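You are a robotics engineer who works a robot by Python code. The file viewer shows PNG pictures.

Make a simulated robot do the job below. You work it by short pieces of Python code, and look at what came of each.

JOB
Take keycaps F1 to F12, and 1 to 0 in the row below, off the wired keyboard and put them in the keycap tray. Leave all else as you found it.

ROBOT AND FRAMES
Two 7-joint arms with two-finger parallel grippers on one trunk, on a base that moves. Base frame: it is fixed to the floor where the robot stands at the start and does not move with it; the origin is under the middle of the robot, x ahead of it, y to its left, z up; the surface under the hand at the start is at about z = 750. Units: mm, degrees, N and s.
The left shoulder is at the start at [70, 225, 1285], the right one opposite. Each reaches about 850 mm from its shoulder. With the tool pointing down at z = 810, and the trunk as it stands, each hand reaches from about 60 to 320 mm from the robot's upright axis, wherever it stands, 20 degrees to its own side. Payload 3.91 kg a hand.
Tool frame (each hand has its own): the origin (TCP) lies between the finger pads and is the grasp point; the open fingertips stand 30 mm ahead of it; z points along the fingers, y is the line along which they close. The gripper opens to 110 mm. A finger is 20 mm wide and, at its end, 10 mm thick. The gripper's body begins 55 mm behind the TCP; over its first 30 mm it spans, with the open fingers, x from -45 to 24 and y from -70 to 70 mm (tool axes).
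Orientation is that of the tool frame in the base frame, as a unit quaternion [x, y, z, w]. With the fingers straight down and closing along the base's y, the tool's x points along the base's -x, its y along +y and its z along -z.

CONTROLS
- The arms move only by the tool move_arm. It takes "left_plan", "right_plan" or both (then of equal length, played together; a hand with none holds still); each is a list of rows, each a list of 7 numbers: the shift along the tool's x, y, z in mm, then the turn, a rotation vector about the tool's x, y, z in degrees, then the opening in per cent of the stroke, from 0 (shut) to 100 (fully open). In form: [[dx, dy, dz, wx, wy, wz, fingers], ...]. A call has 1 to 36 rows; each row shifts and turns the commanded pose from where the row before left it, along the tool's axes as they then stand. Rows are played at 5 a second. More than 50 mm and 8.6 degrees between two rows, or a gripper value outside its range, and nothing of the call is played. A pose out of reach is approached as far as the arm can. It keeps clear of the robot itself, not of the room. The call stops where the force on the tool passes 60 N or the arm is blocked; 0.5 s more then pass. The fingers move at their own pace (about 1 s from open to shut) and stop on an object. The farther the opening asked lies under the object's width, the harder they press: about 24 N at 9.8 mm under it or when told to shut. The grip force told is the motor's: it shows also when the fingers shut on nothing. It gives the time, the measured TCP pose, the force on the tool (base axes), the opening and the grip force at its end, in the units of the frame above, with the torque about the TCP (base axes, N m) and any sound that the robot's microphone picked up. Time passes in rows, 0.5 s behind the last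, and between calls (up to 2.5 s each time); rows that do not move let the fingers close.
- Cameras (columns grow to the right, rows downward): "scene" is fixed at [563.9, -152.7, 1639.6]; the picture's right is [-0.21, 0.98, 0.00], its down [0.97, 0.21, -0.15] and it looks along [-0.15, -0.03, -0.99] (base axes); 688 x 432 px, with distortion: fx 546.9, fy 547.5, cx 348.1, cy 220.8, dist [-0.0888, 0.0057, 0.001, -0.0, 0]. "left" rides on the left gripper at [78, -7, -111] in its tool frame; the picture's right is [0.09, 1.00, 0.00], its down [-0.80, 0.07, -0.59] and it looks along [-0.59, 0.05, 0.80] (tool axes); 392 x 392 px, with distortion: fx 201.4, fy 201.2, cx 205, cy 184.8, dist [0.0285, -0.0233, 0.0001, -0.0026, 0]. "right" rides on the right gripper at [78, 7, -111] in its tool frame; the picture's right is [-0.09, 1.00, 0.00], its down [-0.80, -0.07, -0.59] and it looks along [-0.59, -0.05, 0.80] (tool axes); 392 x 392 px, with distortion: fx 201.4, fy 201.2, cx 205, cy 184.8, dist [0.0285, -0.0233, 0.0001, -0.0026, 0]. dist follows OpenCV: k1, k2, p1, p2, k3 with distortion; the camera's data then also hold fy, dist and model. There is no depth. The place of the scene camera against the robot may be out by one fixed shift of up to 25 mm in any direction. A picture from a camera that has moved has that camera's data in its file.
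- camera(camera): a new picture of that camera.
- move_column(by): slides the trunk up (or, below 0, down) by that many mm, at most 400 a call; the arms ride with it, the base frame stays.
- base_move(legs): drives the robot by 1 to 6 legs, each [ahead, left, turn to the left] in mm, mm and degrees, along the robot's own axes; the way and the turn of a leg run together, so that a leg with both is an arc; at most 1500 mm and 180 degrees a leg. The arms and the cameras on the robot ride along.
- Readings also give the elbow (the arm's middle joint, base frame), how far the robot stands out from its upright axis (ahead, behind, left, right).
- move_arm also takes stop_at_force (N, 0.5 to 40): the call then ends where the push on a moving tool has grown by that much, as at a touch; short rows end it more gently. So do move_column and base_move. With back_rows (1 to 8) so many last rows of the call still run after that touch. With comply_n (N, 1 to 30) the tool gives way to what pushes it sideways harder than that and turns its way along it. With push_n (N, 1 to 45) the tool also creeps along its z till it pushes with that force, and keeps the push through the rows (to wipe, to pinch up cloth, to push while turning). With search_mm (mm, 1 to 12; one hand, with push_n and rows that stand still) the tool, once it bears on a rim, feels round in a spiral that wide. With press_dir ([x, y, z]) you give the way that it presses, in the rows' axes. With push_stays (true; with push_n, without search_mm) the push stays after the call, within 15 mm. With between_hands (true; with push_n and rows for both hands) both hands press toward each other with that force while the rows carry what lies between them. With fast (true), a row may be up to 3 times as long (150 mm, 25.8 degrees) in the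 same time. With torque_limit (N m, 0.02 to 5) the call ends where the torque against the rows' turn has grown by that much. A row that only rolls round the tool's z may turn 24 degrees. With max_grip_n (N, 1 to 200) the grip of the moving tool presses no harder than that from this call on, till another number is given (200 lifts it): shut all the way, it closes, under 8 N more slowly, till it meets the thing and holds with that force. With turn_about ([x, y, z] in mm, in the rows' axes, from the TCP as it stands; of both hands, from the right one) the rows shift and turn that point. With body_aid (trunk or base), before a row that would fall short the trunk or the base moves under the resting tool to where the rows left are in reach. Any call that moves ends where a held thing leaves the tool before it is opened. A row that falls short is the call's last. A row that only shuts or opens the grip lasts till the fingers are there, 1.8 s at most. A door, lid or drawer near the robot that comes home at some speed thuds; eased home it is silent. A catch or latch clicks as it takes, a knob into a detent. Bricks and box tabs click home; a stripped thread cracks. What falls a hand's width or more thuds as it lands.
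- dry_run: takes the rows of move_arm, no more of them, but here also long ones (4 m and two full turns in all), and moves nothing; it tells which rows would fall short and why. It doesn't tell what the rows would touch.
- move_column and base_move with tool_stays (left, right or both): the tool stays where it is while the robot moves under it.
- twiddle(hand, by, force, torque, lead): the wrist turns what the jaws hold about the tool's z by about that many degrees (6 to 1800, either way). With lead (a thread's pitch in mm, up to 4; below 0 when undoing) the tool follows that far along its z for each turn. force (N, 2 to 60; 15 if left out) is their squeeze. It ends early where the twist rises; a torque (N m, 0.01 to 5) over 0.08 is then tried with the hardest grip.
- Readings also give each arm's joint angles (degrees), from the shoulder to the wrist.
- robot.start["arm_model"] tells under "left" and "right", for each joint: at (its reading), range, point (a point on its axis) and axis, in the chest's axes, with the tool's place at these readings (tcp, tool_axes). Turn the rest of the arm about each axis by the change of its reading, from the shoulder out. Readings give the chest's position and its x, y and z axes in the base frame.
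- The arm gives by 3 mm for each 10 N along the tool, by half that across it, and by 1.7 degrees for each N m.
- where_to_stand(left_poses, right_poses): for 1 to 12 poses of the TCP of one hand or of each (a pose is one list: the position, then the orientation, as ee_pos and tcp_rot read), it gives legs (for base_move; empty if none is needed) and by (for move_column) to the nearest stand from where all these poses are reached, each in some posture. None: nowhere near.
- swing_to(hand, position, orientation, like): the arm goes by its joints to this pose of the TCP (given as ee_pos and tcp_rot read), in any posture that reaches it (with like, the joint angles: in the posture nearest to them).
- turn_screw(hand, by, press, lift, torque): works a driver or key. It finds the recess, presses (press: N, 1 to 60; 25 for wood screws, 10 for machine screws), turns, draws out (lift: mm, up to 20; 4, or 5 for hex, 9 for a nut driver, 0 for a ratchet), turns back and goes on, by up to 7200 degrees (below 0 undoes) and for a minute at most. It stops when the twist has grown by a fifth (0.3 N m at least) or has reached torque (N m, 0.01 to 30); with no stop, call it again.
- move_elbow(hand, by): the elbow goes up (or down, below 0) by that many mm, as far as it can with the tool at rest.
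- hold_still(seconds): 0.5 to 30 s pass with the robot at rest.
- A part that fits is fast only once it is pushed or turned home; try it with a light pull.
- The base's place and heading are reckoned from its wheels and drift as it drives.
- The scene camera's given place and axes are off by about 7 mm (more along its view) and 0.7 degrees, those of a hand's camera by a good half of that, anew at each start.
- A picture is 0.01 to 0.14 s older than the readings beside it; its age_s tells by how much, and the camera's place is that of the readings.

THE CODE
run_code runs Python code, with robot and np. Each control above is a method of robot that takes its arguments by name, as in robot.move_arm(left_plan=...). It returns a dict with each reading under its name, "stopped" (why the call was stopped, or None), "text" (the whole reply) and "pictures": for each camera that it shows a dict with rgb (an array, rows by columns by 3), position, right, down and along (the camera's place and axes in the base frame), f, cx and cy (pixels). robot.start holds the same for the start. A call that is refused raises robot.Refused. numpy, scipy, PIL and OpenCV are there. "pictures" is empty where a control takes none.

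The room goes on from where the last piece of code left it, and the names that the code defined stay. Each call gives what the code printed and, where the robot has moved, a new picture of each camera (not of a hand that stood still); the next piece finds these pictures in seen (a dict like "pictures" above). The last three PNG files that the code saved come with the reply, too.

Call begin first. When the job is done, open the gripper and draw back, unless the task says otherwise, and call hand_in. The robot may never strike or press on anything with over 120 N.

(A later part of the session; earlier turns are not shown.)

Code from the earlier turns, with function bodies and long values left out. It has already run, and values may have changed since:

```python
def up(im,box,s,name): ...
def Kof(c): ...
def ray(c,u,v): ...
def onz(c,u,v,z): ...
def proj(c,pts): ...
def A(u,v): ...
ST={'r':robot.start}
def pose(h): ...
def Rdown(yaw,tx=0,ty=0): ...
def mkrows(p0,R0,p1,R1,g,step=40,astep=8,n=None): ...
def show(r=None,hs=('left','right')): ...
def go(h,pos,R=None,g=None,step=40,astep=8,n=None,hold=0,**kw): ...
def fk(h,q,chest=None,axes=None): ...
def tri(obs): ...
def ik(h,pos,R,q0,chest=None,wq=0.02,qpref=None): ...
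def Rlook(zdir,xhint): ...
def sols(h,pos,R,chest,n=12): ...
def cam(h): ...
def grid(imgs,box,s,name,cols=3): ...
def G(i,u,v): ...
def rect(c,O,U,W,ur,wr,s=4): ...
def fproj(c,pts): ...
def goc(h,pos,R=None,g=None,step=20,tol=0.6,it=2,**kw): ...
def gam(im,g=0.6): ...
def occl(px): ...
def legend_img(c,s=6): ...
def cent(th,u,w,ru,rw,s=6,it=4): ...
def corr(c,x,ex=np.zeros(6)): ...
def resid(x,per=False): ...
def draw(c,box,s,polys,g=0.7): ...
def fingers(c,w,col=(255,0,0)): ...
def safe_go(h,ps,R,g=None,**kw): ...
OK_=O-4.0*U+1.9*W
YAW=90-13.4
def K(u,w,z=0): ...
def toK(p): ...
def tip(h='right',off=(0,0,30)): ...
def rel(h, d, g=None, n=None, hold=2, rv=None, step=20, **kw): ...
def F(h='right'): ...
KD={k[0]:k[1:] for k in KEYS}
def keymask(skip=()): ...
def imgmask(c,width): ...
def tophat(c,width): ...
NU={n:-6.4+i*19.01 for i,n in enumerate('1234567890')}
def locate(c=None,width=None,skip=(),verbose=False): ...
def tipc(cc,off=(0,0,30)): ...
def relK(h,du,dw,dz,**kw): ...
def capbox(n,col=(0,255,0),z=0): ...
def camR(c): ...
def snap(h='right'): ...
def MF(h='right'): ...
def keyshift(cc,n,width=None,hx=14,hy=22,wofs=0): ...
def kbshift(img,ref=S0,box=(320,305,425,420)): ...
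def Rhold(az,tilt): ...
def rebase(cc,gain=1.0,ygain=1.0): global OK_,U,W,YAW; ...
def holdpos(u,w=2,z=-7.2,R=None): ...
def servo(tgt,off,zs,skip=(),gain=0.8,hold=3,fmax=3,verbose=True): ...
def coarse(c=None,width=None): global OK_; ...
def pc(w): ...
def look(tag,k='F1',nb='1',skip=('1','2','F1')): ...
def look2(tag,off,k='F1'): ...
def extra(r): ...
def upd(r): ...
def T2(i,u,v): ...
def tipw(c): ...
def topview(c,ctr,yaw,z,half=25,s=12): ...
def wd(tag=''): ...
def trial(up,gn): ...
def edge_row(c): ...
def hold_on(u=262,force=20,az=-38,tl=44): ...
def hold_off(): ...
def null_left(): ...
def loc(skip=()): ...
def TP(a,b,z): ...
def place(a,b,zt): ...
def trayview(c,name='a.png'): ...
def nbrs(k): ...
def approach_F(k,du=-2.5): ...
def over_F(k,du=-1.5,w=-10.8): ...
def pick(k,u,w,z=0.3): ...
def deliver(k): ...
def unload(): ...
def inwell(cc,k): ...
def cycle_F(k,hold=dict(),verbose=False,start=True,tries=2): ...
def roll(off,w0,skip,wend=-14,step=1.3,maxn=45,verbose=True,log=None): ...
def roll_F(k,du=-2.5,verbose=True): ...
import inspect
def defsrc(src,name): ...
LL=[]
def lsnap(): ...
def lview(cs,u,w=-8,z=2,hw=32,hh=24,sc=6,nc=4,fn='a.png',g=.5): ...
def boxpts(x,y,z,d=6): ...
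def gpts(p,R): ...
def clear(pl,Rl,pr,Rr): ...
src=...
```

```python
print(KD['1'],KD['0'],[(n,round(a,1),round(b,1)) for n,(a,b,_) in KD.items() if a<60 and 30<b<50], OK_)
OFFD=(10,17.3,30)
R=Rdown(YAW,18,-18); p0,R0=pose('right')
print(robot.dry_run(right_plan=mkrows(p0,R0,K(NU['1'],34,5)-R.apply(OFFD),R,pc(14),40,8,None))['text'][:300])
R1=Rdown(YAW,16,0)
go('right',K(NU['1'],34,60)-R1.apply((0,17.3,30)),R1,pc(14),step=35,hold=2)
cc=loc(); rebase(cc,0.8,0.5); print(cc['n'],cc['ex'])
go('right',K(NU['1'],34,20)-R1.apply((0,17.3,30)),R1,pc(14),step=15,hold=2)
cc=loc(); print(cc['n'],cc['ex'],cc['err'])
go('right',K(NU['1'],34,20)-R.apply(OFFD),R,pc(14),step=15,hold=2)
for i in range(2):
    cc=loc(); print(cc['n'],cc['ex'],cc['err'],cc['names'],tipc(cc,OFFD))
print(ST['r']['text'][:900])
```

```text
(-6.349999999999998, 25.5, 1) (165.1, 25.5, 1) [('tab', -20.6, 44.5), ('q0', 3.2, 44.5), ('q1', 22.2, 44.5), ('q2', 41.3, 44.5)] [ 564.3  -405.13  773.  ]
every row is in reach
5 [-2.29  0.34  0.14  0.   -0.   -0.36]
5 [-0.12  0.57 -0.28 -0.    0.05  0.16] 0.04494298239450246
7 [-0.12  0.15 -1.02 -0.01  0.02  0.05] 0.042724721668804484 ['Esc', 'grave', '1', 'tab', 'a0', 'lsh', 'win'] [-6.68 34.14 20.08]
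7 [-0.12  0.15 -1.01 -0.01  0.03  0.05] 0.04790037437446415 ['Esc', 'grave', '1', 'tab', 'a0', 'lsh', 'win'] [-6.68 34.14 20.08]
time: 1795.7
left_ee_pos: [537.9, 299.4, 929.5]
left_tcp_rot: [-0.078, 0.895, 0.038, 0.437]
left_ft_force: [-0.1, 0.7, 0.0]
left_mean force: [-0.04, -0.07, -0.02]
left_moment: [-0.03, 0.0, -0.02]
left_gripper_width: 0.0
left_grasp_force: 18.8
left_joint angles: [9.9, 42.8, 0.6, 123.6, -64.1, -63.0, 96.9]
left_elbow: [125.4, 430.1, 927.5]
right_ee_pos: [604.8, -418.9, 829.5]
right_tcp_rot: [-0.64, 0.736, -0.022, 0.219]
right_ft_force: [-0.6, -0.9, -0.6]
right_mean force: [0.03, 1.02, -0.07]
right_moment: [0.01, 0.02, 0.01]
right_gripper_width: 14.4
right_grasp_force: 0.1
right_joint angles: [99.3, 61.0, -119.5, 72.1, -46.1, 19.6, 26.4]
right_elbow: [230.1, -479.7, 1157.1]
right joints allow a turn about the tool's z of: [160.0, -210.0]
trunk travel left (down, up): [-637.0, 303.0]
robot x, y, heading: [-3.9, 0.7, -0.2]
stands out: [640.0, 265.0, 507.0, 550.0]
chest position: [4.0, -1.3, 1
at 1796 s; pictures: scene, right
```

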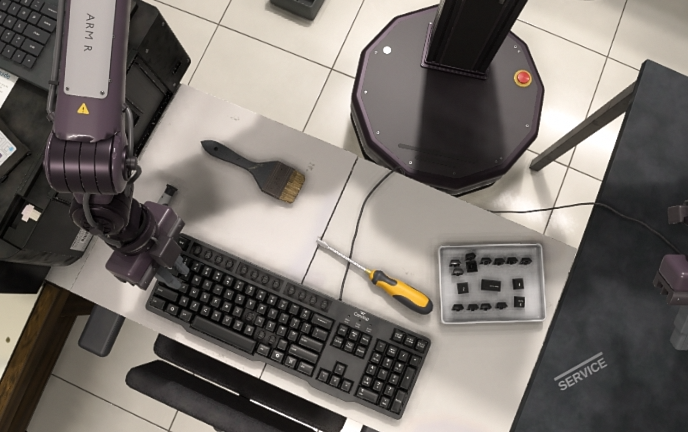

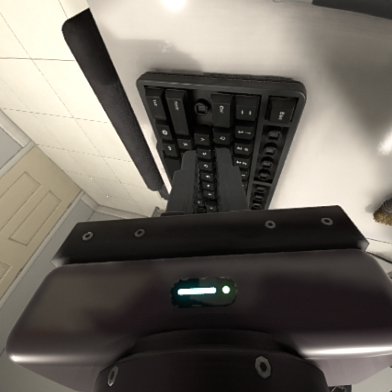

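```python
go('right',K(10,-13,12)-R.apply(OFFD),R,pc(14),step=15,hold=2)
cc,t=servo((10,-13),OFFD,(5,0,-4),hold=2,gain=0.7)
for i in range(12):
    r=relK('right',0,0,-0.6,hold=3); cc=loc(); t=tipc(cc,OFFD); print(t,MF(),cc['n'],cc['ex'][:3],extra(r))
    if MF()[2]>2.2: break
relK('right',0,0,20,n=5,hold=1)
grid([gam(cc['rgb'],.6)],(110,60,310,220),5,'a.png',1)
```

```text
z 5 [  9.33 -13.43   5.13] F [-0.07 -0.88  0.29] n 12 ex [0.47 0.04 0.27]
  z 0 [  9.89 -12.27   0.79] F [ 0.24  0.19 -0.44] n 10 ex [ 0.08 -0.11  0.26]
  z -4 [ 10.21 -12.38  -4.18] F [-0.19  0.25  0.03] n 10 ex [1.04 0.09 0.48]
[ 11.14 -12.28  -5.42] [0.06 0.03 0.05] 11 [ 0.48  0.55 -0.89] []
[ 10.87 -12.43  -4.93] [-0.07  0.28  0.04] 12 [ 0.27  0.37 -0.49] []
[ 10.25 -12.35  -6.02] [0.08 0.   0.23] 11 [-0.22  0.77 -0.34] []
[ 10.35 -12.68  -6.02] [-0.3  -0.01  0.39] 12 [-0.34  0.66 -0.24] []
[ 10.78 -13.12  -6.93] [-0.35  0.25  0.06] 12 [-0.27 -0.09 -0.51] []
[  9.09 -13.99  -6.64] [0.01 0.02 0.14] 10 [-0.47 -0.07  0.64] []
[  9.3  -13.88  -6.77] [-0.01  0.2   0.69] 10 [-0.38  0.02  0.53] []
[  9.27 -13.89  -6.74] [-0.18 -0.08 -0.24] 10 [-0.4  -0.01  0.56] []
[  9.46 -13.62  -7.04] [-0.84 -0.37  1.79] 11 [-0.32 -0.07  0.69] []
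[  9.45 -13.71  -7.14] [-1.46  0.13  2.54] 11 [-0.37 -0.08  0.61] []
at 1810 s; pictures: scene, right, a.png
```

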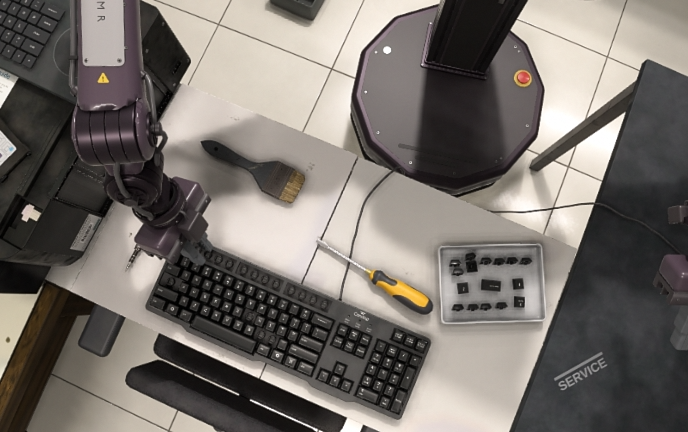

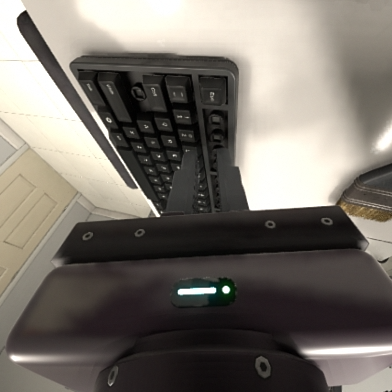

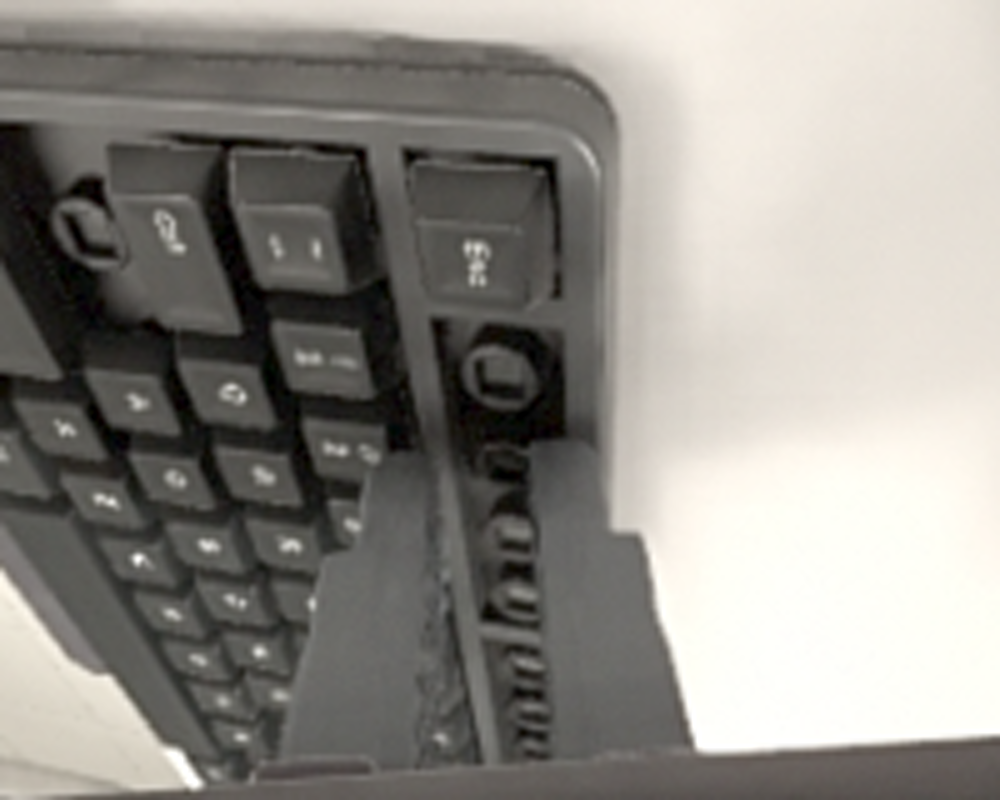

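```python
PD=dict(tx=18,ty=-18,du=0.3,w=8.8,z0=-0.3,wend=-15.2)
def RD(): return Rdown(YAW,PD['tx'],PD['ty'])
def approach_D(k):
    u=KD[k][0]; R1=Rdown(YAW,16,0)
    go('right',K(u,34,60)-R1.apply((0,17.3,30)),R1,pc(14),step=35,hold=2)
    cc=loc(); rebase(cc,0.7,0.5)
defsrc('''def roll_D(k,verbose=True):
    u=KD[k][0]+PD['du']; w=25.5+PD['w']; R=RD(); off=OFFD; sk=nbrs(k)
    go('right',K(u,w,19)-R.apply(off),R,pc(14),step=15,hold=1)
    cc=loc(sk); rebase(cc,0.6,0.4)
    cc,t=servo((u,w),off,(14,10,7,4.5),skip=sk,gain=0.6,hold=1,verbose=False)
    for j in range(3):
        if -0.5<t[1]-w<0.9 and abs(t[0]-u)<1.1: break
        relK('right',0,0,5,hold=0); cc,t=servo((u,w+0.2),off,(7,4.5),skip=sk,gain=0.8,hold=1,verbose=False)
    print('above',t-[u,25.5,0],cc['n'])
    relK('right',0,0,1.7-t[2],hold=3,step=2); cc=loc(sk); t=tipc(cc,off)
    if t[2]>PD['z0']+0.4:
        relK('right',0,0,0.9*(PD['z0']-t[2]),hold=3,step=1); cc=loc(sk); t=tipc(cc,off)
    print('down',t-[u,25.5,0],MF())
    log=[]
    cc,t,snd=roll(off,25.5,sk,log=log,verbose=verbose,wend=PD['wend'])
    print(k,'end',t-[u,25.5,0],MF(),snd)
    return log,t-[u,25.5,0],snd
''','roll_D')
go('right',K(NU['1'],34,30)-R.apply(OFFD),R,pc(14),step=15,hold=1)
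hold_on(u=255,az=-30); null_left()
LL.clear(); log,t,snd=roll_D('1')
lview(LL[-12:],-6,w=16,fn='b.png',hw=30,hh=22,sc=6)
grid([gam(c['rgb'],.6) for c in log[::2][-12:]],(150,95,270,185),3,'a.png',4)
```

```text
hold [253.44  -3.11  -6.58] [ 2.45 -4.26 19.  ]
left [ 1.12 -0.83 18.44]
above [0.31 9.05 3.57] 4
down [0.88 7.88 0.07] [-0.19 -0.33  0.12]
0 [-5.79  7.54 -0.12] [-0.42 -0.07  0.03] 18.3 [-0.42 -0.08] []
1 [-5.43  7.14 -0.05] [-0.35  0.68  0.56] 18.0 [-0.05  0.18] []
   >> ['heard: pop']
2 [-5.79  5.14  0.73] [-0.13  1.01 -0.09] 16.5 [ 0.67 -0.42] ['heard: pop']
3 [-5.87  4.56  1.19] [0.18 0.1  0.31] 16.2 [0.01 0.18] []
4 [-6.02  3.93  1.08] [0.22 0.36 0.62] 15.6 [-0.   0.4] []
5 [-5.4   2.78  1.84] [0.05 0.67 0.65] 15.1 [1.02 0.09] []
6 [-5.7   2.26  1.85] [-0.52  1.67  1.17] 14.7 [1.35 0.17] []
7 [-5.9   1.48  2.63] [-0.76  1.23  0.94] 14.5 [ 0.24 -0.64] []
8 [-4.9   0.56  3.66] [-0.35  1.34  1.63] 14.6 [0.36 0.52] []
9 [-4.93 -0.96  4.12] [-1.25  1.48  2.67] 13.9 [0.01 0.56] []
10 [-4.59 -2.02  4.82] [-1.16  2.17  2.45] 13.9 [-0.6   0.28] []
11 [-4.71 -2.62  5.08] [-0.05  1.38  2.69] 13.8 [0.65 0.32] []
12 [-4.99 -5.03  6.28] [-1.04  1.25  3.25] 13.9 [0.16 0.54] []
13 [-4.68 -5.96  6.5 ] [-0.61  0.56  3.01] 13.9 [-0.17  0.44] []
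14 [-4.79 -7.92  7.24] [-0.41  0.41  2.91] 14.2 [-0.05  0.08] []
15 [-4.75 -9.08  7.15] [-0.15  0.2   3.45] 14.1 [0.13 0.64] []
16 [ -4.82 -10.41   7.18] [-0.79 -0.07  3.82] 14.1 [0.08 0.22] []
17 [ -4.85 -11.63   7.53] [-0.44  0.09  3.92] 14.6 [-0.08  1.54] []
18 [ -5.06 -13.06   7.84] [0.28 0.75 2.61] 15.2 [ 0.03 -0.2 ] []
19 [ -4.88 -13.43   7.6 ] [0.4  1.19 5.16] 15.0 [0.42 0.18] []
20 [ -5.12 -14.86   7.82] [1.19 0.33 3.25] 15.7 [-0.33  0.08] []
21 [ -5.14 -15.57   7.86] [0.77 0.65 3.54] 16.0 [ 0.64 -0.15] []
1 end [  0.91 -15.57   7.86] [0.77 0.65 3.54] ['heard: pop']
at 1849 s; pictures: scene, right, left, b.png, a.png
```

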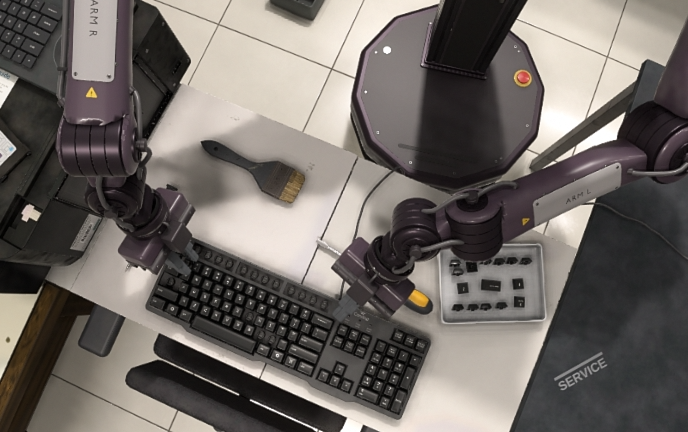

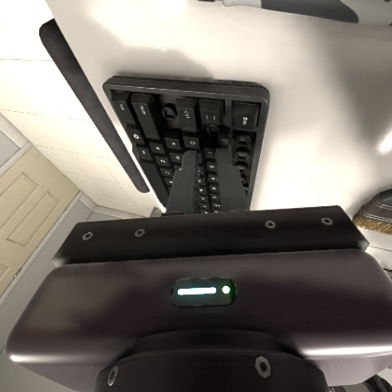

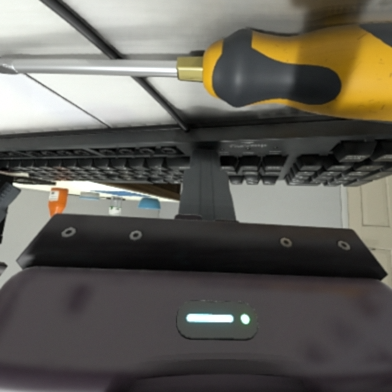

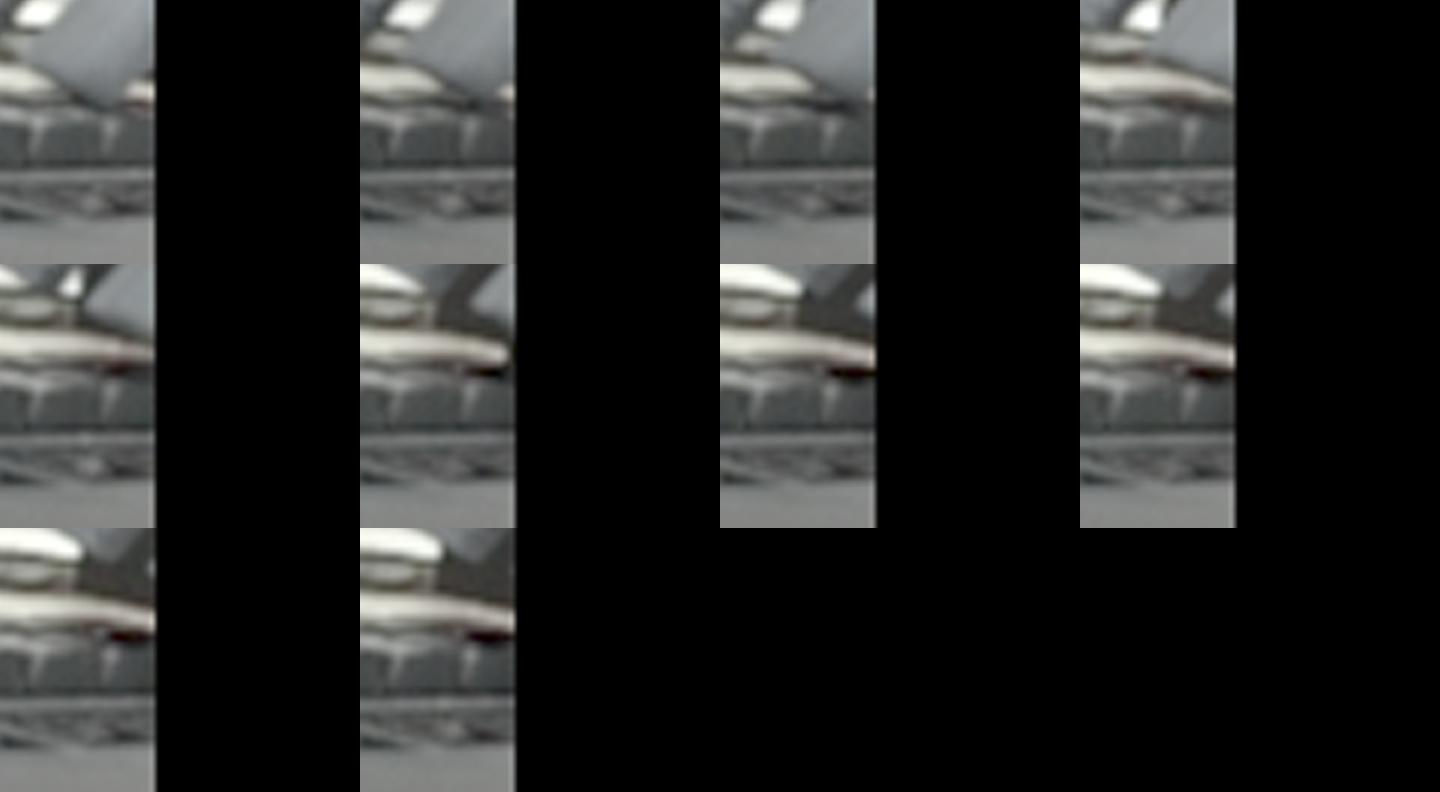

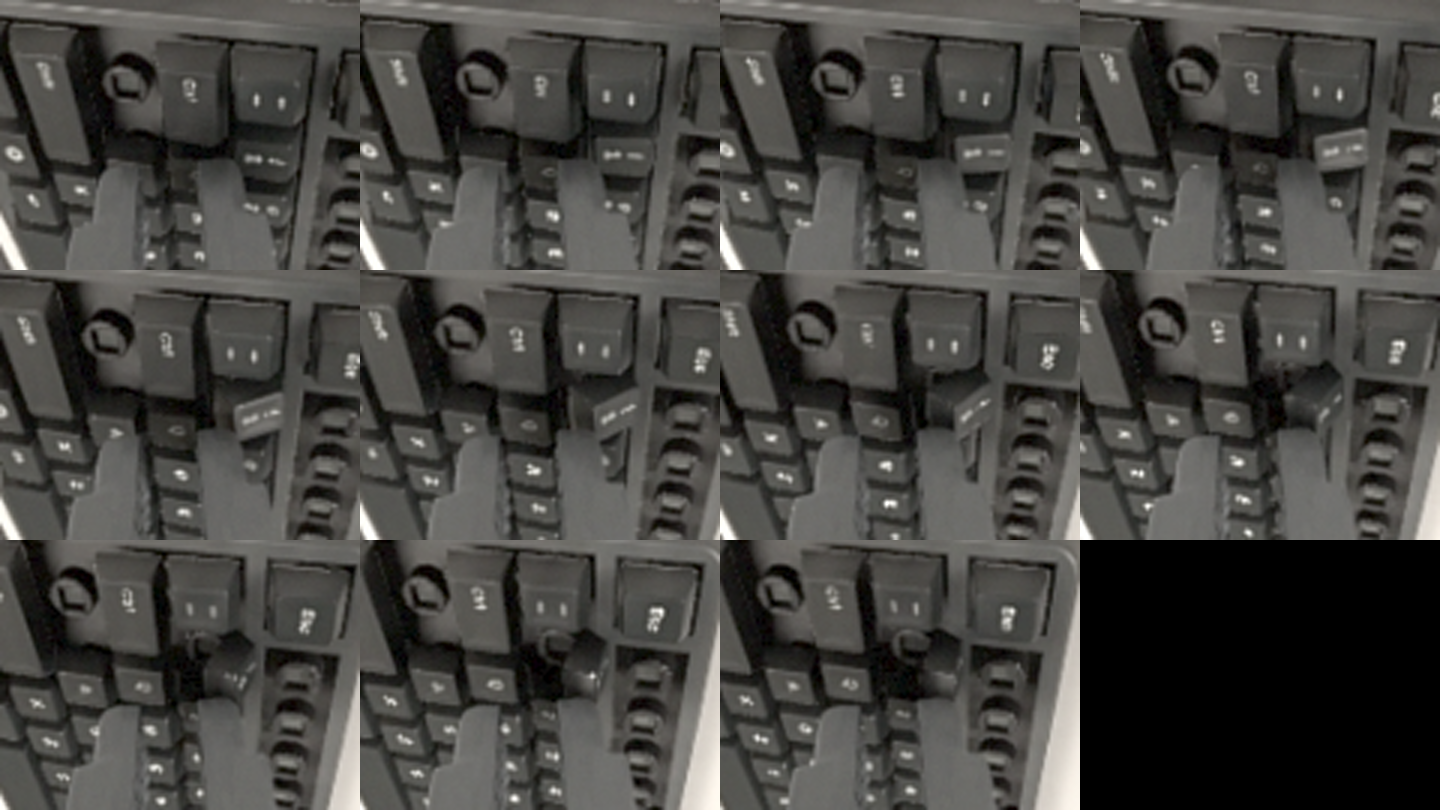

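```python
defsrc('''def unload_D():
    out=[]
    for i in range(14):
        f=MF(); relK('right',0.15*f[0],0.1 if i<3 else 0,0.5,hold=2)
        if f[2]<0.5 and i>2: break
    out.append(snap())
    relK('right',0,0,3,n=6,hold=0); relK('right',0,0,11,n=3,hold=1); out.append(snap()); return out
def over_D(k,du=-1.0,w=14.7):
    R=Rdown(YAW,10,0)
    go('right',K(KD[k][0]+du,w,24)-R.apply([0,0,30]),R,pc(24),hold=2)
    return loc((k,))
''','unload_D')
o=unload_D(); cc=over_D('1',0)
grid([gam(c['rgb'],.6) for c in o+[cc]],(150,85,270,195),4,'a.png',3); print(inwell(cc,'1'),tipc(cc))
```

```text
False [-4.54 15.57 24.23]
at 1856 s; pictures: scene, right, a.png
```

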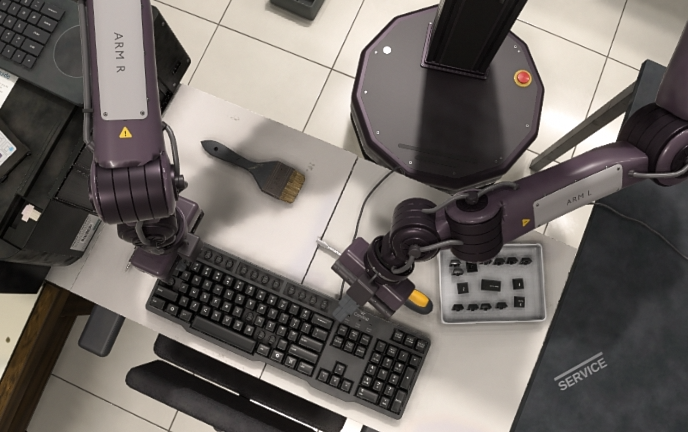

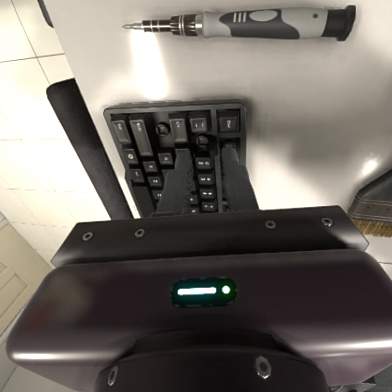

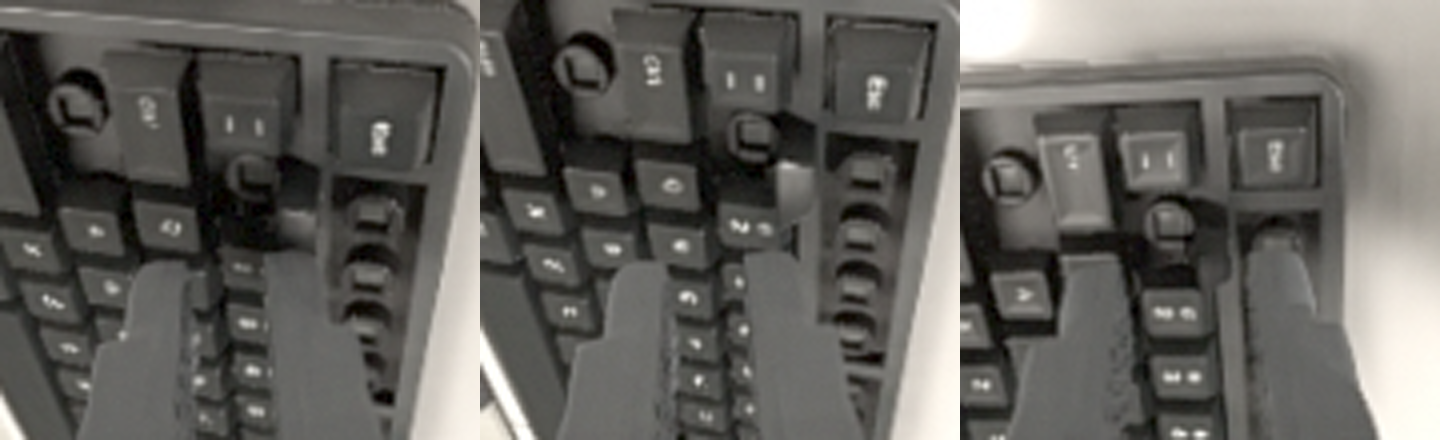

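```python
print(KD['Esc'])
ok,c=pick('1',KD['1'][0]+1.8,14.9,z=1.3); ims=[c['rgb']]
if ok: ims.append(deliver('1')['rgb'])
grid([gam(i,.6) for i in ims],(110,40,310,220),4,'a.png',2)
```

```text
(-25.4, 0, 1)
1 picked at [ 0.63 -0.97  0.32] width 10.0 10.0 gf 13.2
placed at -12 -19 w 9.9 F [-0.65 -0.28 -0.09]
at 1882 s; pictures: scene, right, left, a.png
```

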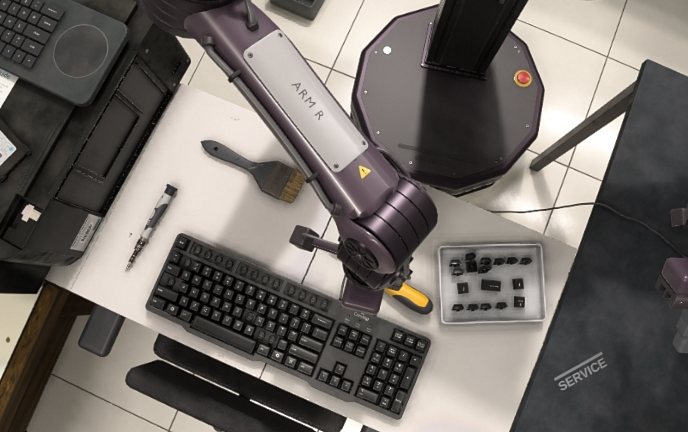

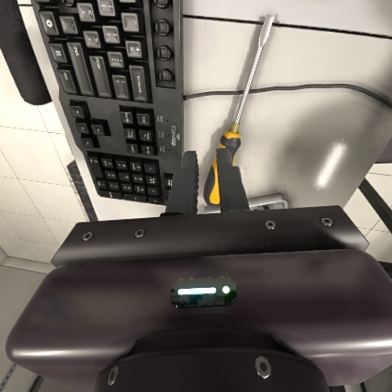

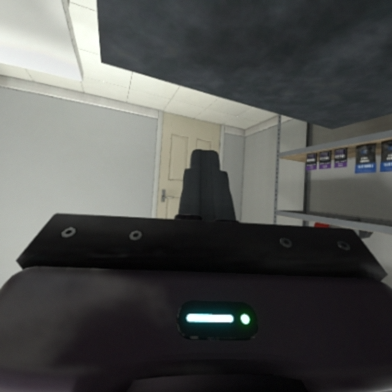

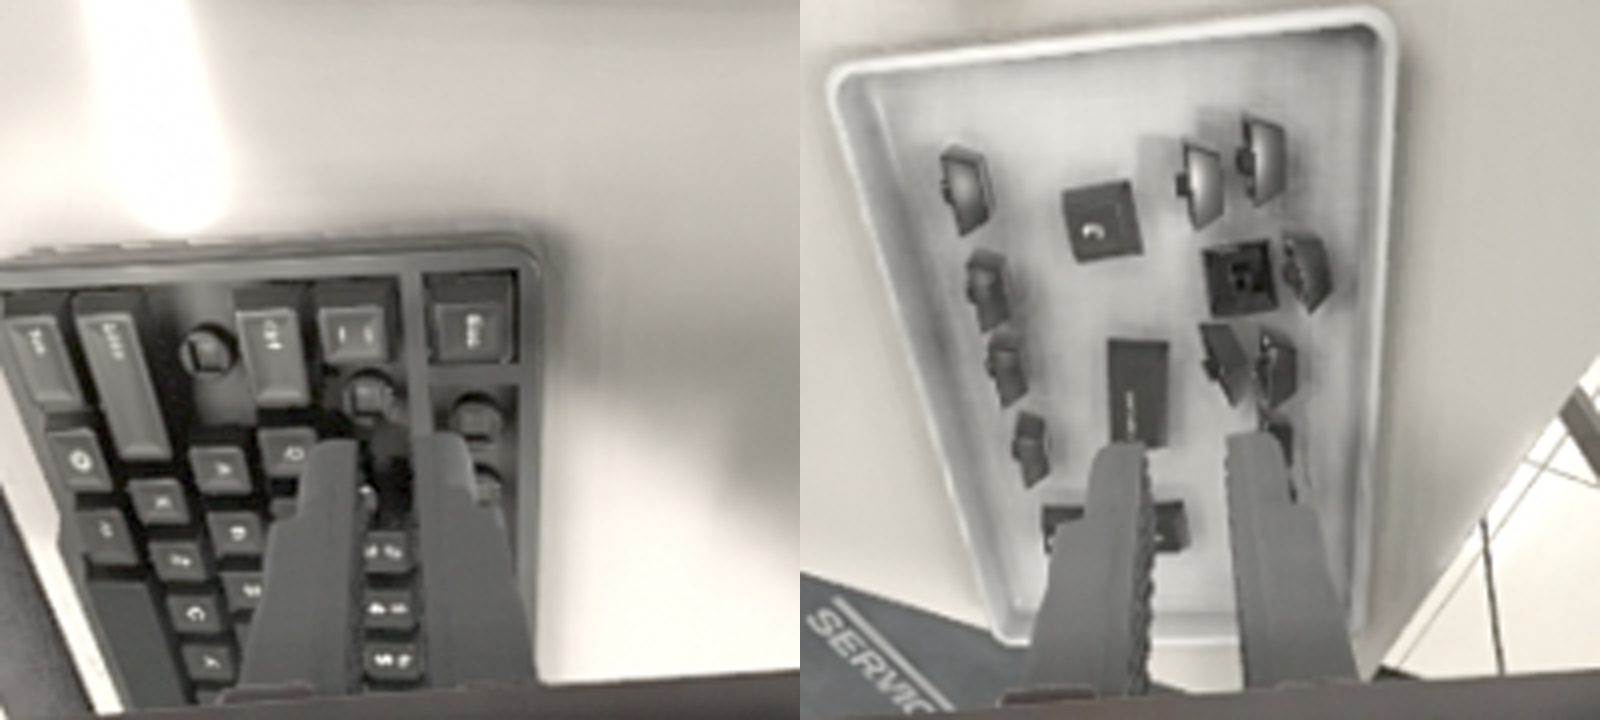

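```python
defsrc(inspect.getsource(roll).replace("; (i%3==0 or t[1]-w0<-12) and LL.append(lsnap())",""),'roll')
defsrc('''def stage_D(k,hold=dict(u=255,az=-38),start=True,tries=2,verbose=False):
    if start:
        approach_D(k); R=RD(); go('right',K(KD[k][0],34.3,35)-R.apply(OFFD),R,pc(14),step=15,hold=0)
        hold_on(**hold); null_left()
    for tr in range(tries):
        log,t,snd=roll_D(k,verbose=verbose)
        good=t[1]<=PD['wend']+0.7 and MF()[2]>1.2
        if not verbose: print('\\n'.join(TRACE if not good else TRACE[:7]))
        o=unload_D(); cc=over_D(k)
        iw=inwell(cc,k)
        if iw: print(k,'is in its well'); continue
        break
    n=len(log)
    grid([gam(c['rgb'],.6) for c in [log[0],log[min(4,n-1)],log[n//2],log[max(0,n-5)],log[-1]]+o+[cc]],(150,90,270,190),3,'b.png',4)
    print(k,'good',good,'inwell',iw,'kb',OK_-KB0[0],YAW,datetime.datetime.utcnow())
def finish_D(k,du=-1.0,w=14.9):
    ok,c=pick(k,KD[k][0]+du,w,z=1.3); ims=[c['rgb']]
    if ok: ims.append(deliver(k)['rgb'])
    grid([gam(i,.6) for i in ims],(110,40,310,220),3,'a.png',2); return ok
''','stage_D')
stage_D('2')
```

```text
hold [254.92  -2.99  -5.77] [ 3.01 -0.46 18.19]
left [ 1.65  0.21 17.68]
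above [0.2  8.88 2.46] 7
down [-0.06  8.98 -0.18] [-0.23  0.03  0.23]
   >> ['heard: pop']
   >> ['heard: click']
2 end [  0.7  -14.98   8.43] [-0.17  0.    2.86] ['heard: pop', 'heard: click']
0 [13.19  8.4  -1.14] [-0.58  0.23  0.36] 18.8 [ 0.92 -0.  ] []
1 [12.97  7.51 -0.47] [-0.06  0.37  0.17] 18.2 [ 0.92 -0.49] []
2 [13.04  7.3  -0.47] [-0.61  2.12 -0.63] 18.0 [ 0.95 -0.45] []
3 [13.4   5.18 -0.87] [-0.17  0.71  0.5 ] 15.9 [-0.26  0.04] ['heard: pop']
4 [13.46  4.69 -1.18] [0.36 0.6  0.74] 15.3 [-0.32  0.2 ] ['heard: click']
5 [13.95  3.96 -0.37] [-0.56  1.45  0.88] 15.0 [0.44 0.79] []
6 [13.66  2.72  0.69] [-0.42  2.18  1.23] 14.4 [ 1.03 -0.11] []
2 is in its well
above [-0.73  8.57  5.15] 8
down [-0.17  8.75  0.45] [-0.2 -0.5 -0.2]
2 end [ -0.48 -16.01   5.24] [0.35 0.23 0.22] []
0 [13.01  8.86  1.14] [ 0.   -0.41  0.19] 20.0 [ 0.01 -0.31] []
1 [12.81  7.14  1.55] [ 0.45  0.09 -0.1 ] 18.7 [ 0.19 -0.01] []
2 [13.68  6.11  1.17] [-0.06 -0.04 -0.24] 17.6 [-0.68  0.95] []
3 [12.63  5.19  1.27] [-0.08 -0.18  0.51] 16.8 [0.07 0.36] []
4 [12.76  5.05  1.65] [0.25 0.14 0.15] 16.9 [-0.26  0.21] []
5 [12.61  4.24  2.22] [-0.06  0.3  -0.24] 16.5 [-0.02 -0.19] []
6 [12.61  3.56  1.68] [-0.26  0.05  0.19] 15.6 [0.32 0.14] []
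7 [12.48  2.69  2.09] [0.11 0.06 0.2 ] 15.1 [-0.19  0.25] []
8 [12.46  1.92  2.66] [0.39 0.28 0.24] 14.9 [0.13 0.13] []
9 [13.53  0.68  2.28] [-0.02  0.12  0.07] 13.7 [-0.57 -0.4 ] []
10 [13.42 -0.14  1.6 ] [ 0.03 -0.25 -0.42] 12.6 [0.42 0.18] []
11 [13.34 -0.96  2.13] [-0.01  0.28  0.51] 12.4 [0.87 0.54] []
12 [11.74 -2.35  2.69] [0.14 0.13 0.24] 12.0 [0.32 0.3 ] []
13 [11.79 -3.08  2.24] [-0.34 -0.19  0.26] 11.2 [0.23 0.15] []
14 [11.66 -3.97  2.92] [-0.2   0.17  0.25] 11.3 [ 0.79 -0.07] []
15 [11.89 -4.7   3.5 ] [0.37 0.32 0.47] 11.5 [-0.59  0.51] []
16 [11.96 -6.1   3.82] [-0.24 -0.38 -0.08] 11.2 [-0.26  0.41] []
17 [11.99 -7.24  4.2 ] [-0.46 -0.23 -0.05] 11.3 [-0.74  0.62] []
18 [11.97 -7.25  4.15] [-0.16  0.02 -0.07] 11.3 [-0.75  0.64] []
19 [11.95 -8.12  3.61] [ 0.31  0.18 -0.15] 10.6 [ 0.53 -0.32] []
20 [12.   -8.82  4.08] [-0.01 -0.58  0.29] 11.0 [ 0.17 -0.  ] []
21 [12.71 -9.99  4.85] [ 0.12 -0.02  0.02] 11.8 [ 0.9  -0.02] []
22 [ 12.77 -10.     4.64] [ 0.34 -0.26 -0.12] 11.6 [0.96 0.08] []
23 [ 11.93 -11.1    5.42] [ 0.1  -0.19 -0.2 ] 12.4 [0.15 0.61] []
24 [ 11.86 -11.85   4.97] [-0.27  0.38 -0.12] 12.1 [0.06 0.6 ] []
25 [ 11.59 -12.78   5.63] [-0.12  0.01  0.06] 13.0 [ 0.05 -0.36] []
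26 [ 11.73 -12.73   5.57] [-0.48 -0.4  -0.03] 12.9 [ 0.09 -0.34] []
27 [ 12.18 -14.85   6.  ] [-0.41 -0.16 -0.28] 14.0 [0.01 0.2 ] []
28 [ 12.52 -16.01   5.24] [0.35 0.23 0.22] 13.8 [ 0.28 -0.06] []
2 is in its well
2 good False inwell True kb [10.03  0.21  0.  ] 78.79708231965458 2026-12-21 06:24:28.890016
at 1961 s; pictures: scene, right, left, b.png
```

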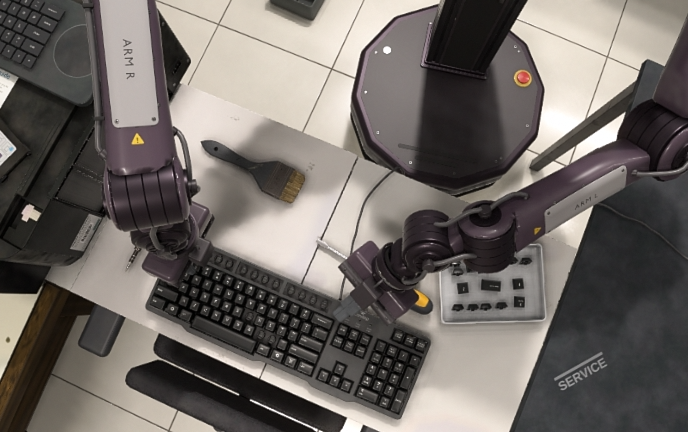

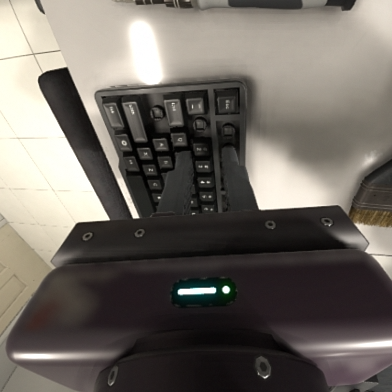

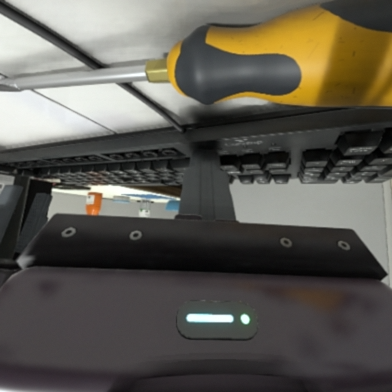

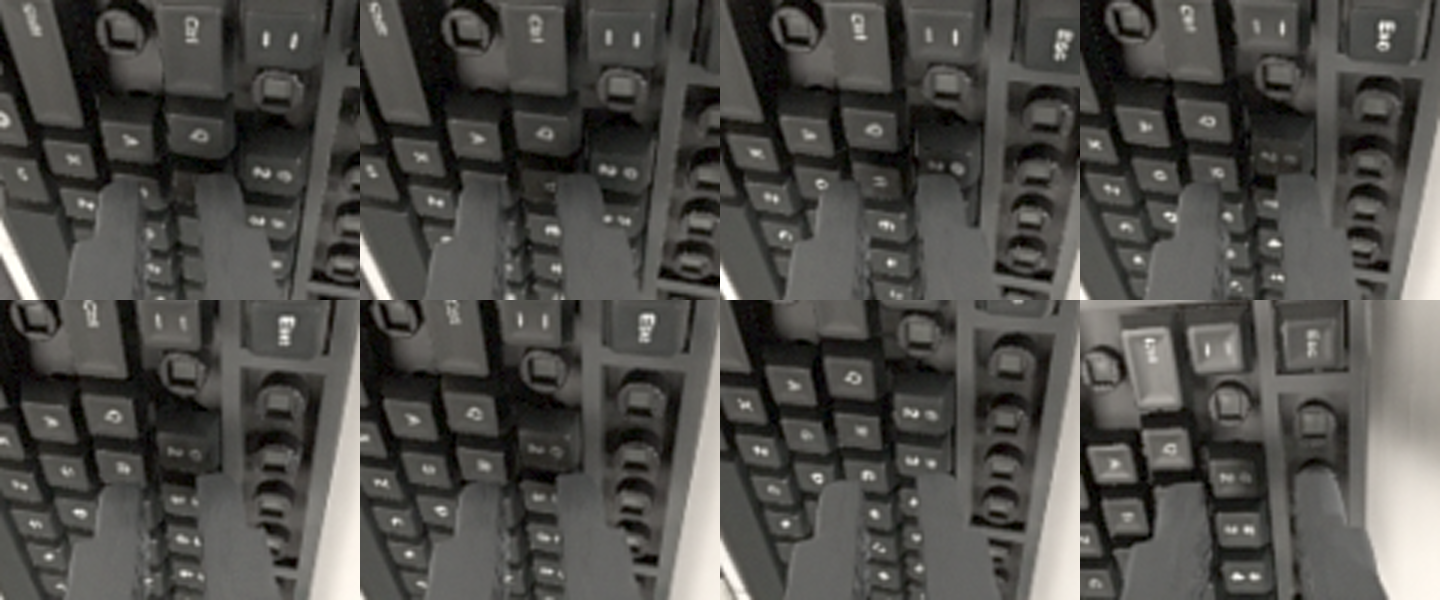

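```python
src=inspect.getsource(roll)
src=src.replace("if not engaged: d=np.array([-0.9,0.1])","""if not engaged and t[1]-w0<0: print('no engagement'); break
        if not engaged:
            zt=PD['z0']+max(0,5.0-(t[1]-w0))*0.6
            d=np.array([-0.9 if t[2]<zt+0.9 else -0.3,np.clip(0.6*(zt-t[2]),-0.6,0.5)])""")
defsrc(src,'roll')
defsrc(inspect.getsource(stage_D).replace("TRACE if not good else TRACE[:7]","TRACE"),'stage_D')
PD['wend']=-13.2
stage_D('2',start=False,tries=1)
```

```text
above [-0.44  9.43  4.26] 8
down [0.68 9.   0.22] [-0.45 -0.12  0.09]
   >> ['heard: click']
2 end [ -0.8  -13.25   7.99] [-1.01  1.19  4.5 ] ['heard: click']
0 [13.86  8.21  0.72] [ 0.4  -0.22 -0.1 ] 19.3 [-1.02  0.09] []
1 [12.25  6.82 -0.76] [-0.01 -0.41 -0.1 ] 17.4 [-0.32  0.51] []
2 [12.42  6.91 -0.83] [ 0.06 -0.36  0.16] 17.5 [-0.29  0.6 ] []
3 [12.44  6.14 -0.23] [0.4  0.13 0.35] 17.0 [-0.5  -0.01] []
4 [12.6   4.86 -0.46] [-0.23  0.5   0.59] 15.7 [-0.28  0.6 ] []
5 [12.58  3.51  0.2 ] [-0.25  0.85  0.54] 14.8 [-0.88  0.22] []
6 [12.3   2.51  0.19] [-0.53  1.47  1.09] 14.0 [-1.45  0.2 ] ['heard: click']
7 [12.36  1.9   0.81] [0.5  1.8  1.05] 13.8 [-0.5   0.24] []
8 [12.43  1.05  2.08] [0.05 1.98 1.76] 13.9 [-0.83  0.66] []
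9 [12.33 -0.17  3.59] [0.4  1.02 1.83] 14.0 [-1.15 -0.18] []
10 [12.39 -1.47  4.23] [-0.5   2.3   2.77] 13.7 [-0.68  0.9 ] []
11 [12.34 -2.05  4.79] [-0.38  1.82  2.14] 13.9 [-0.33  0.07] []
12 [12.42 -2.78  5.35] [-0.85  1.31  2.56] 14.0 [-0.63  0.09] []
13 [12.42 -4.18  6.02] [0.13 0.86 3.14] 14.0 [-0.85  1.04] []
14 [12.23 -5.82  6.83] [0.5  1.19 2.77] 14.2 [-1.12 -0.02] []
15 [12.29 -6.49  6.81] [-0.7   1.08  3.61] 14.0 [-0.55 -0.66] []
16 [12.38 -7.34  6.97] [-0.5   0.85  4.22] 14.0 [-0.35  0.03] []
17 [12.47 -9.37  7.13] [0.91 0.55 3.98] 14.0 [-0.52  0.22] []
18 [ 12.45 -10.32   7.23] [ 0.28 -0.15  3.95] 14.1 [-0.69  0.81] []
19 [ 12.34 -12.12   7.58] [-0.21  0.22  4.44] 14.7 [-0.12  0.76] []
20 [ 12.2  -13.25   7.99] [-1.01  1.19  4.5 ] 15.4 [-0.51  0.89] []
2 is in its well
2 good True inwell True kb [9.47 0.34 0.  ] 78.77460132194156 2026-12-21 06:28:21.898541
at 1991 s; pictures: scene, b.png
```

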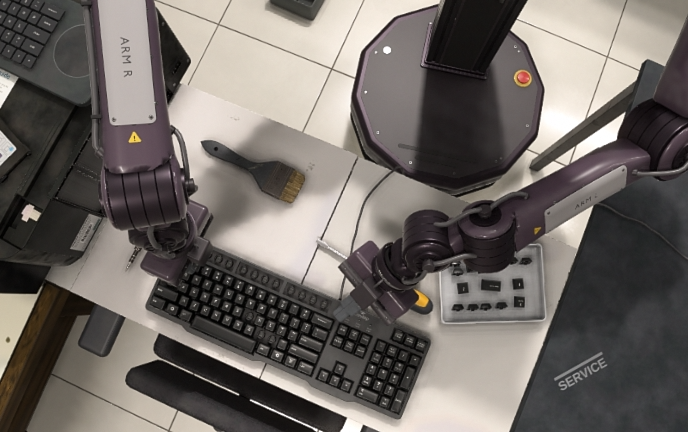

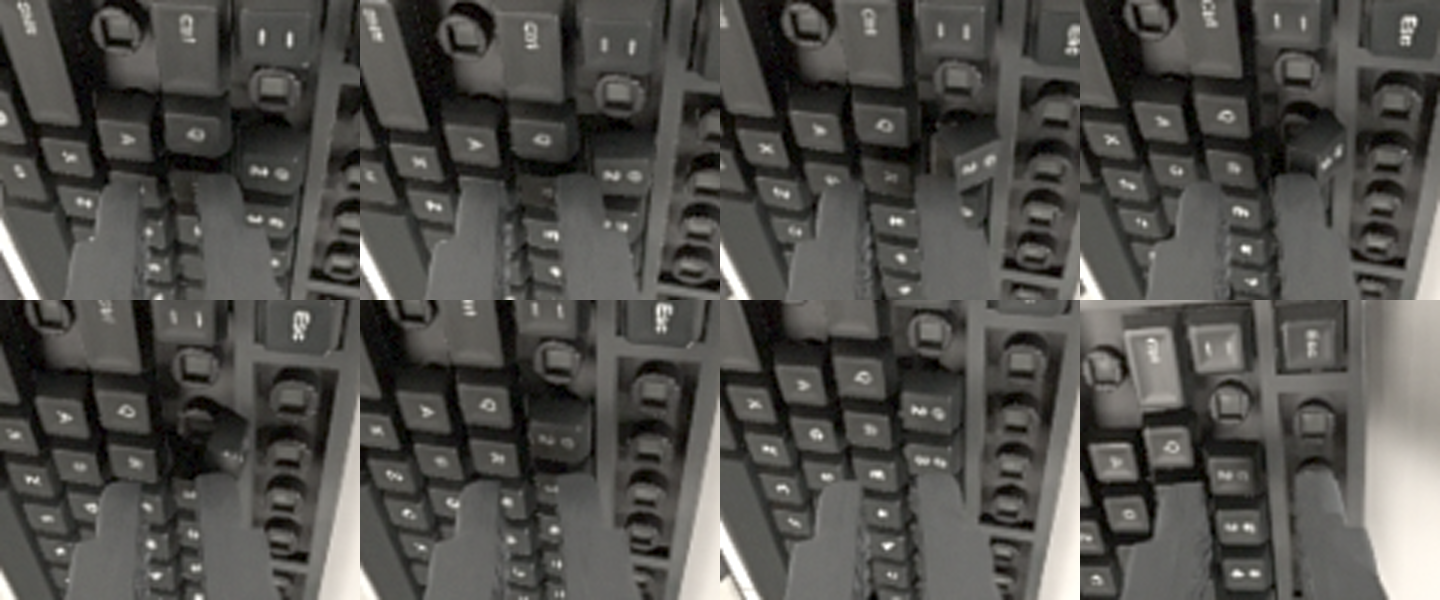

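```python
defsrc(inspect.getsource(roll).replace("zt=PD['z0']+max(0,5.0-(t[1]-w0))*0.6","zt=PD['z0']+max(0,PD['wl']-(t[1]-w0))*PD['sl']"),'roll')
PD.update(wend=-15.4,wl=6.5,sl=0.6,z0=-0.5)
log,t,snd=roll_D('2')
grid([gam(c['rgb'],.5) for c in log[3:9:2]+log[-9:]],(195,115,245,165),7,'b.png',4)
```

```text
above [0.27 9.59 4.44] 8
down [ 0.13  9.51 -0.7 ] [-0.45 -0.39  0.34]
0 [13.18  9.57 -0.65] [-0.76 -0.48  0.48] 20.1 [-0.2   0.74] []
1 [13.94  8.24 -0.9 ] [-0.94 -0.11  0.67] 18.7 [-0.52  0.54] []
2 [13.62  6.63 -1.27] [-0.27 -0.07  0.41] 17.1 [0.49 0.96] []
3 [13.57  5.89 -0.62] [0.11 0.14 0.39] 16.6 [0.65 0.46] []
4 [13.53  5.15 -0.01] [-0.04  0.63  0.48] 16.2 [-0.29  0.51] []
5 [13.57  4.61 -0.33] [0.16 0.07 0.48] 15.6 [0.07 0.39] []
6 [13.41  3.48  0.52] [-0.23  0.62  0.58] 15.0 [0.74 0.79] []
7 [12.58  3.08  1.25] [0.2  0.69 0.51] 15.0 [0.58 0.55] []
8 [12.89  1.89  1.74] [-0.37  1.45  1.43] 14.3 [0.44 0.04] []
9 [13.01  1.32  2.13] [-0.44  1.79  1.51] 14.1 [0.22 0.07] []
10 [13.28 -0.61  3.64] [-0.83  2.42  3.27] 13.8 [ 1.16 -0.29] []
11 [13.42 -1.83  5.01] [-1.38  1.52  2.57] 14.2 [0.23 0.02] []
12 [13.56 -2.23  5.23] [-0.88  1.62  2.66] 14.1 [0.32 0.17] []
13 [13.58 -3.03  5.67] [0.06 0.91 2.58] 14.1 [ 0.53 -0.01] []
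14 [13.59 -5.11  6.63] [-1.08  1.23  3.24] 14.2 [-0.08 -0.19] []
15 [13.64 -5.98  6.99] [-0.46  1.37  3.46] 14.3 [-0.53  0.33] []
16 [13.69 -7.16  7.38] [-0.61  0.45  2.85] 14.5 [0.21 0.24] []
17 [13.74 -9.3   7.59] [0.15 0.14 2.79] 14.5 [0.36 0.39] []
18 [13.7  -9.98  7.56] [ 1.07 -0.41  3.37] 14.5 [0.51 0.62] []
19 [ 13.68 -12.02   7.88] [ 0.61 -0.49  2.89] 15.0 [0.06 0.37] []
20 [ 13.78 -13.53   7.77] [0.93 0.15 3.37] 15.2 [0.33 0.12] []
21 [ 13.78 -14.43   7.63] [0.1  0.38 3.57] 15.3 [0.72 0.38] []
22 [ 13.77 -14.41   7.64] [0.26 0.2  3.67] 15.3 [0.74 0.37] []
23 [ 13.63 -15.82   8.02] [0.72 0.89 2.59] 16.2 [-0.09  1.1 ] []
2 end [  0.63 -15.82   8.02] [0.72 0.89 2.59] []
at 2014 s; pictures: scene, right, b.png
```

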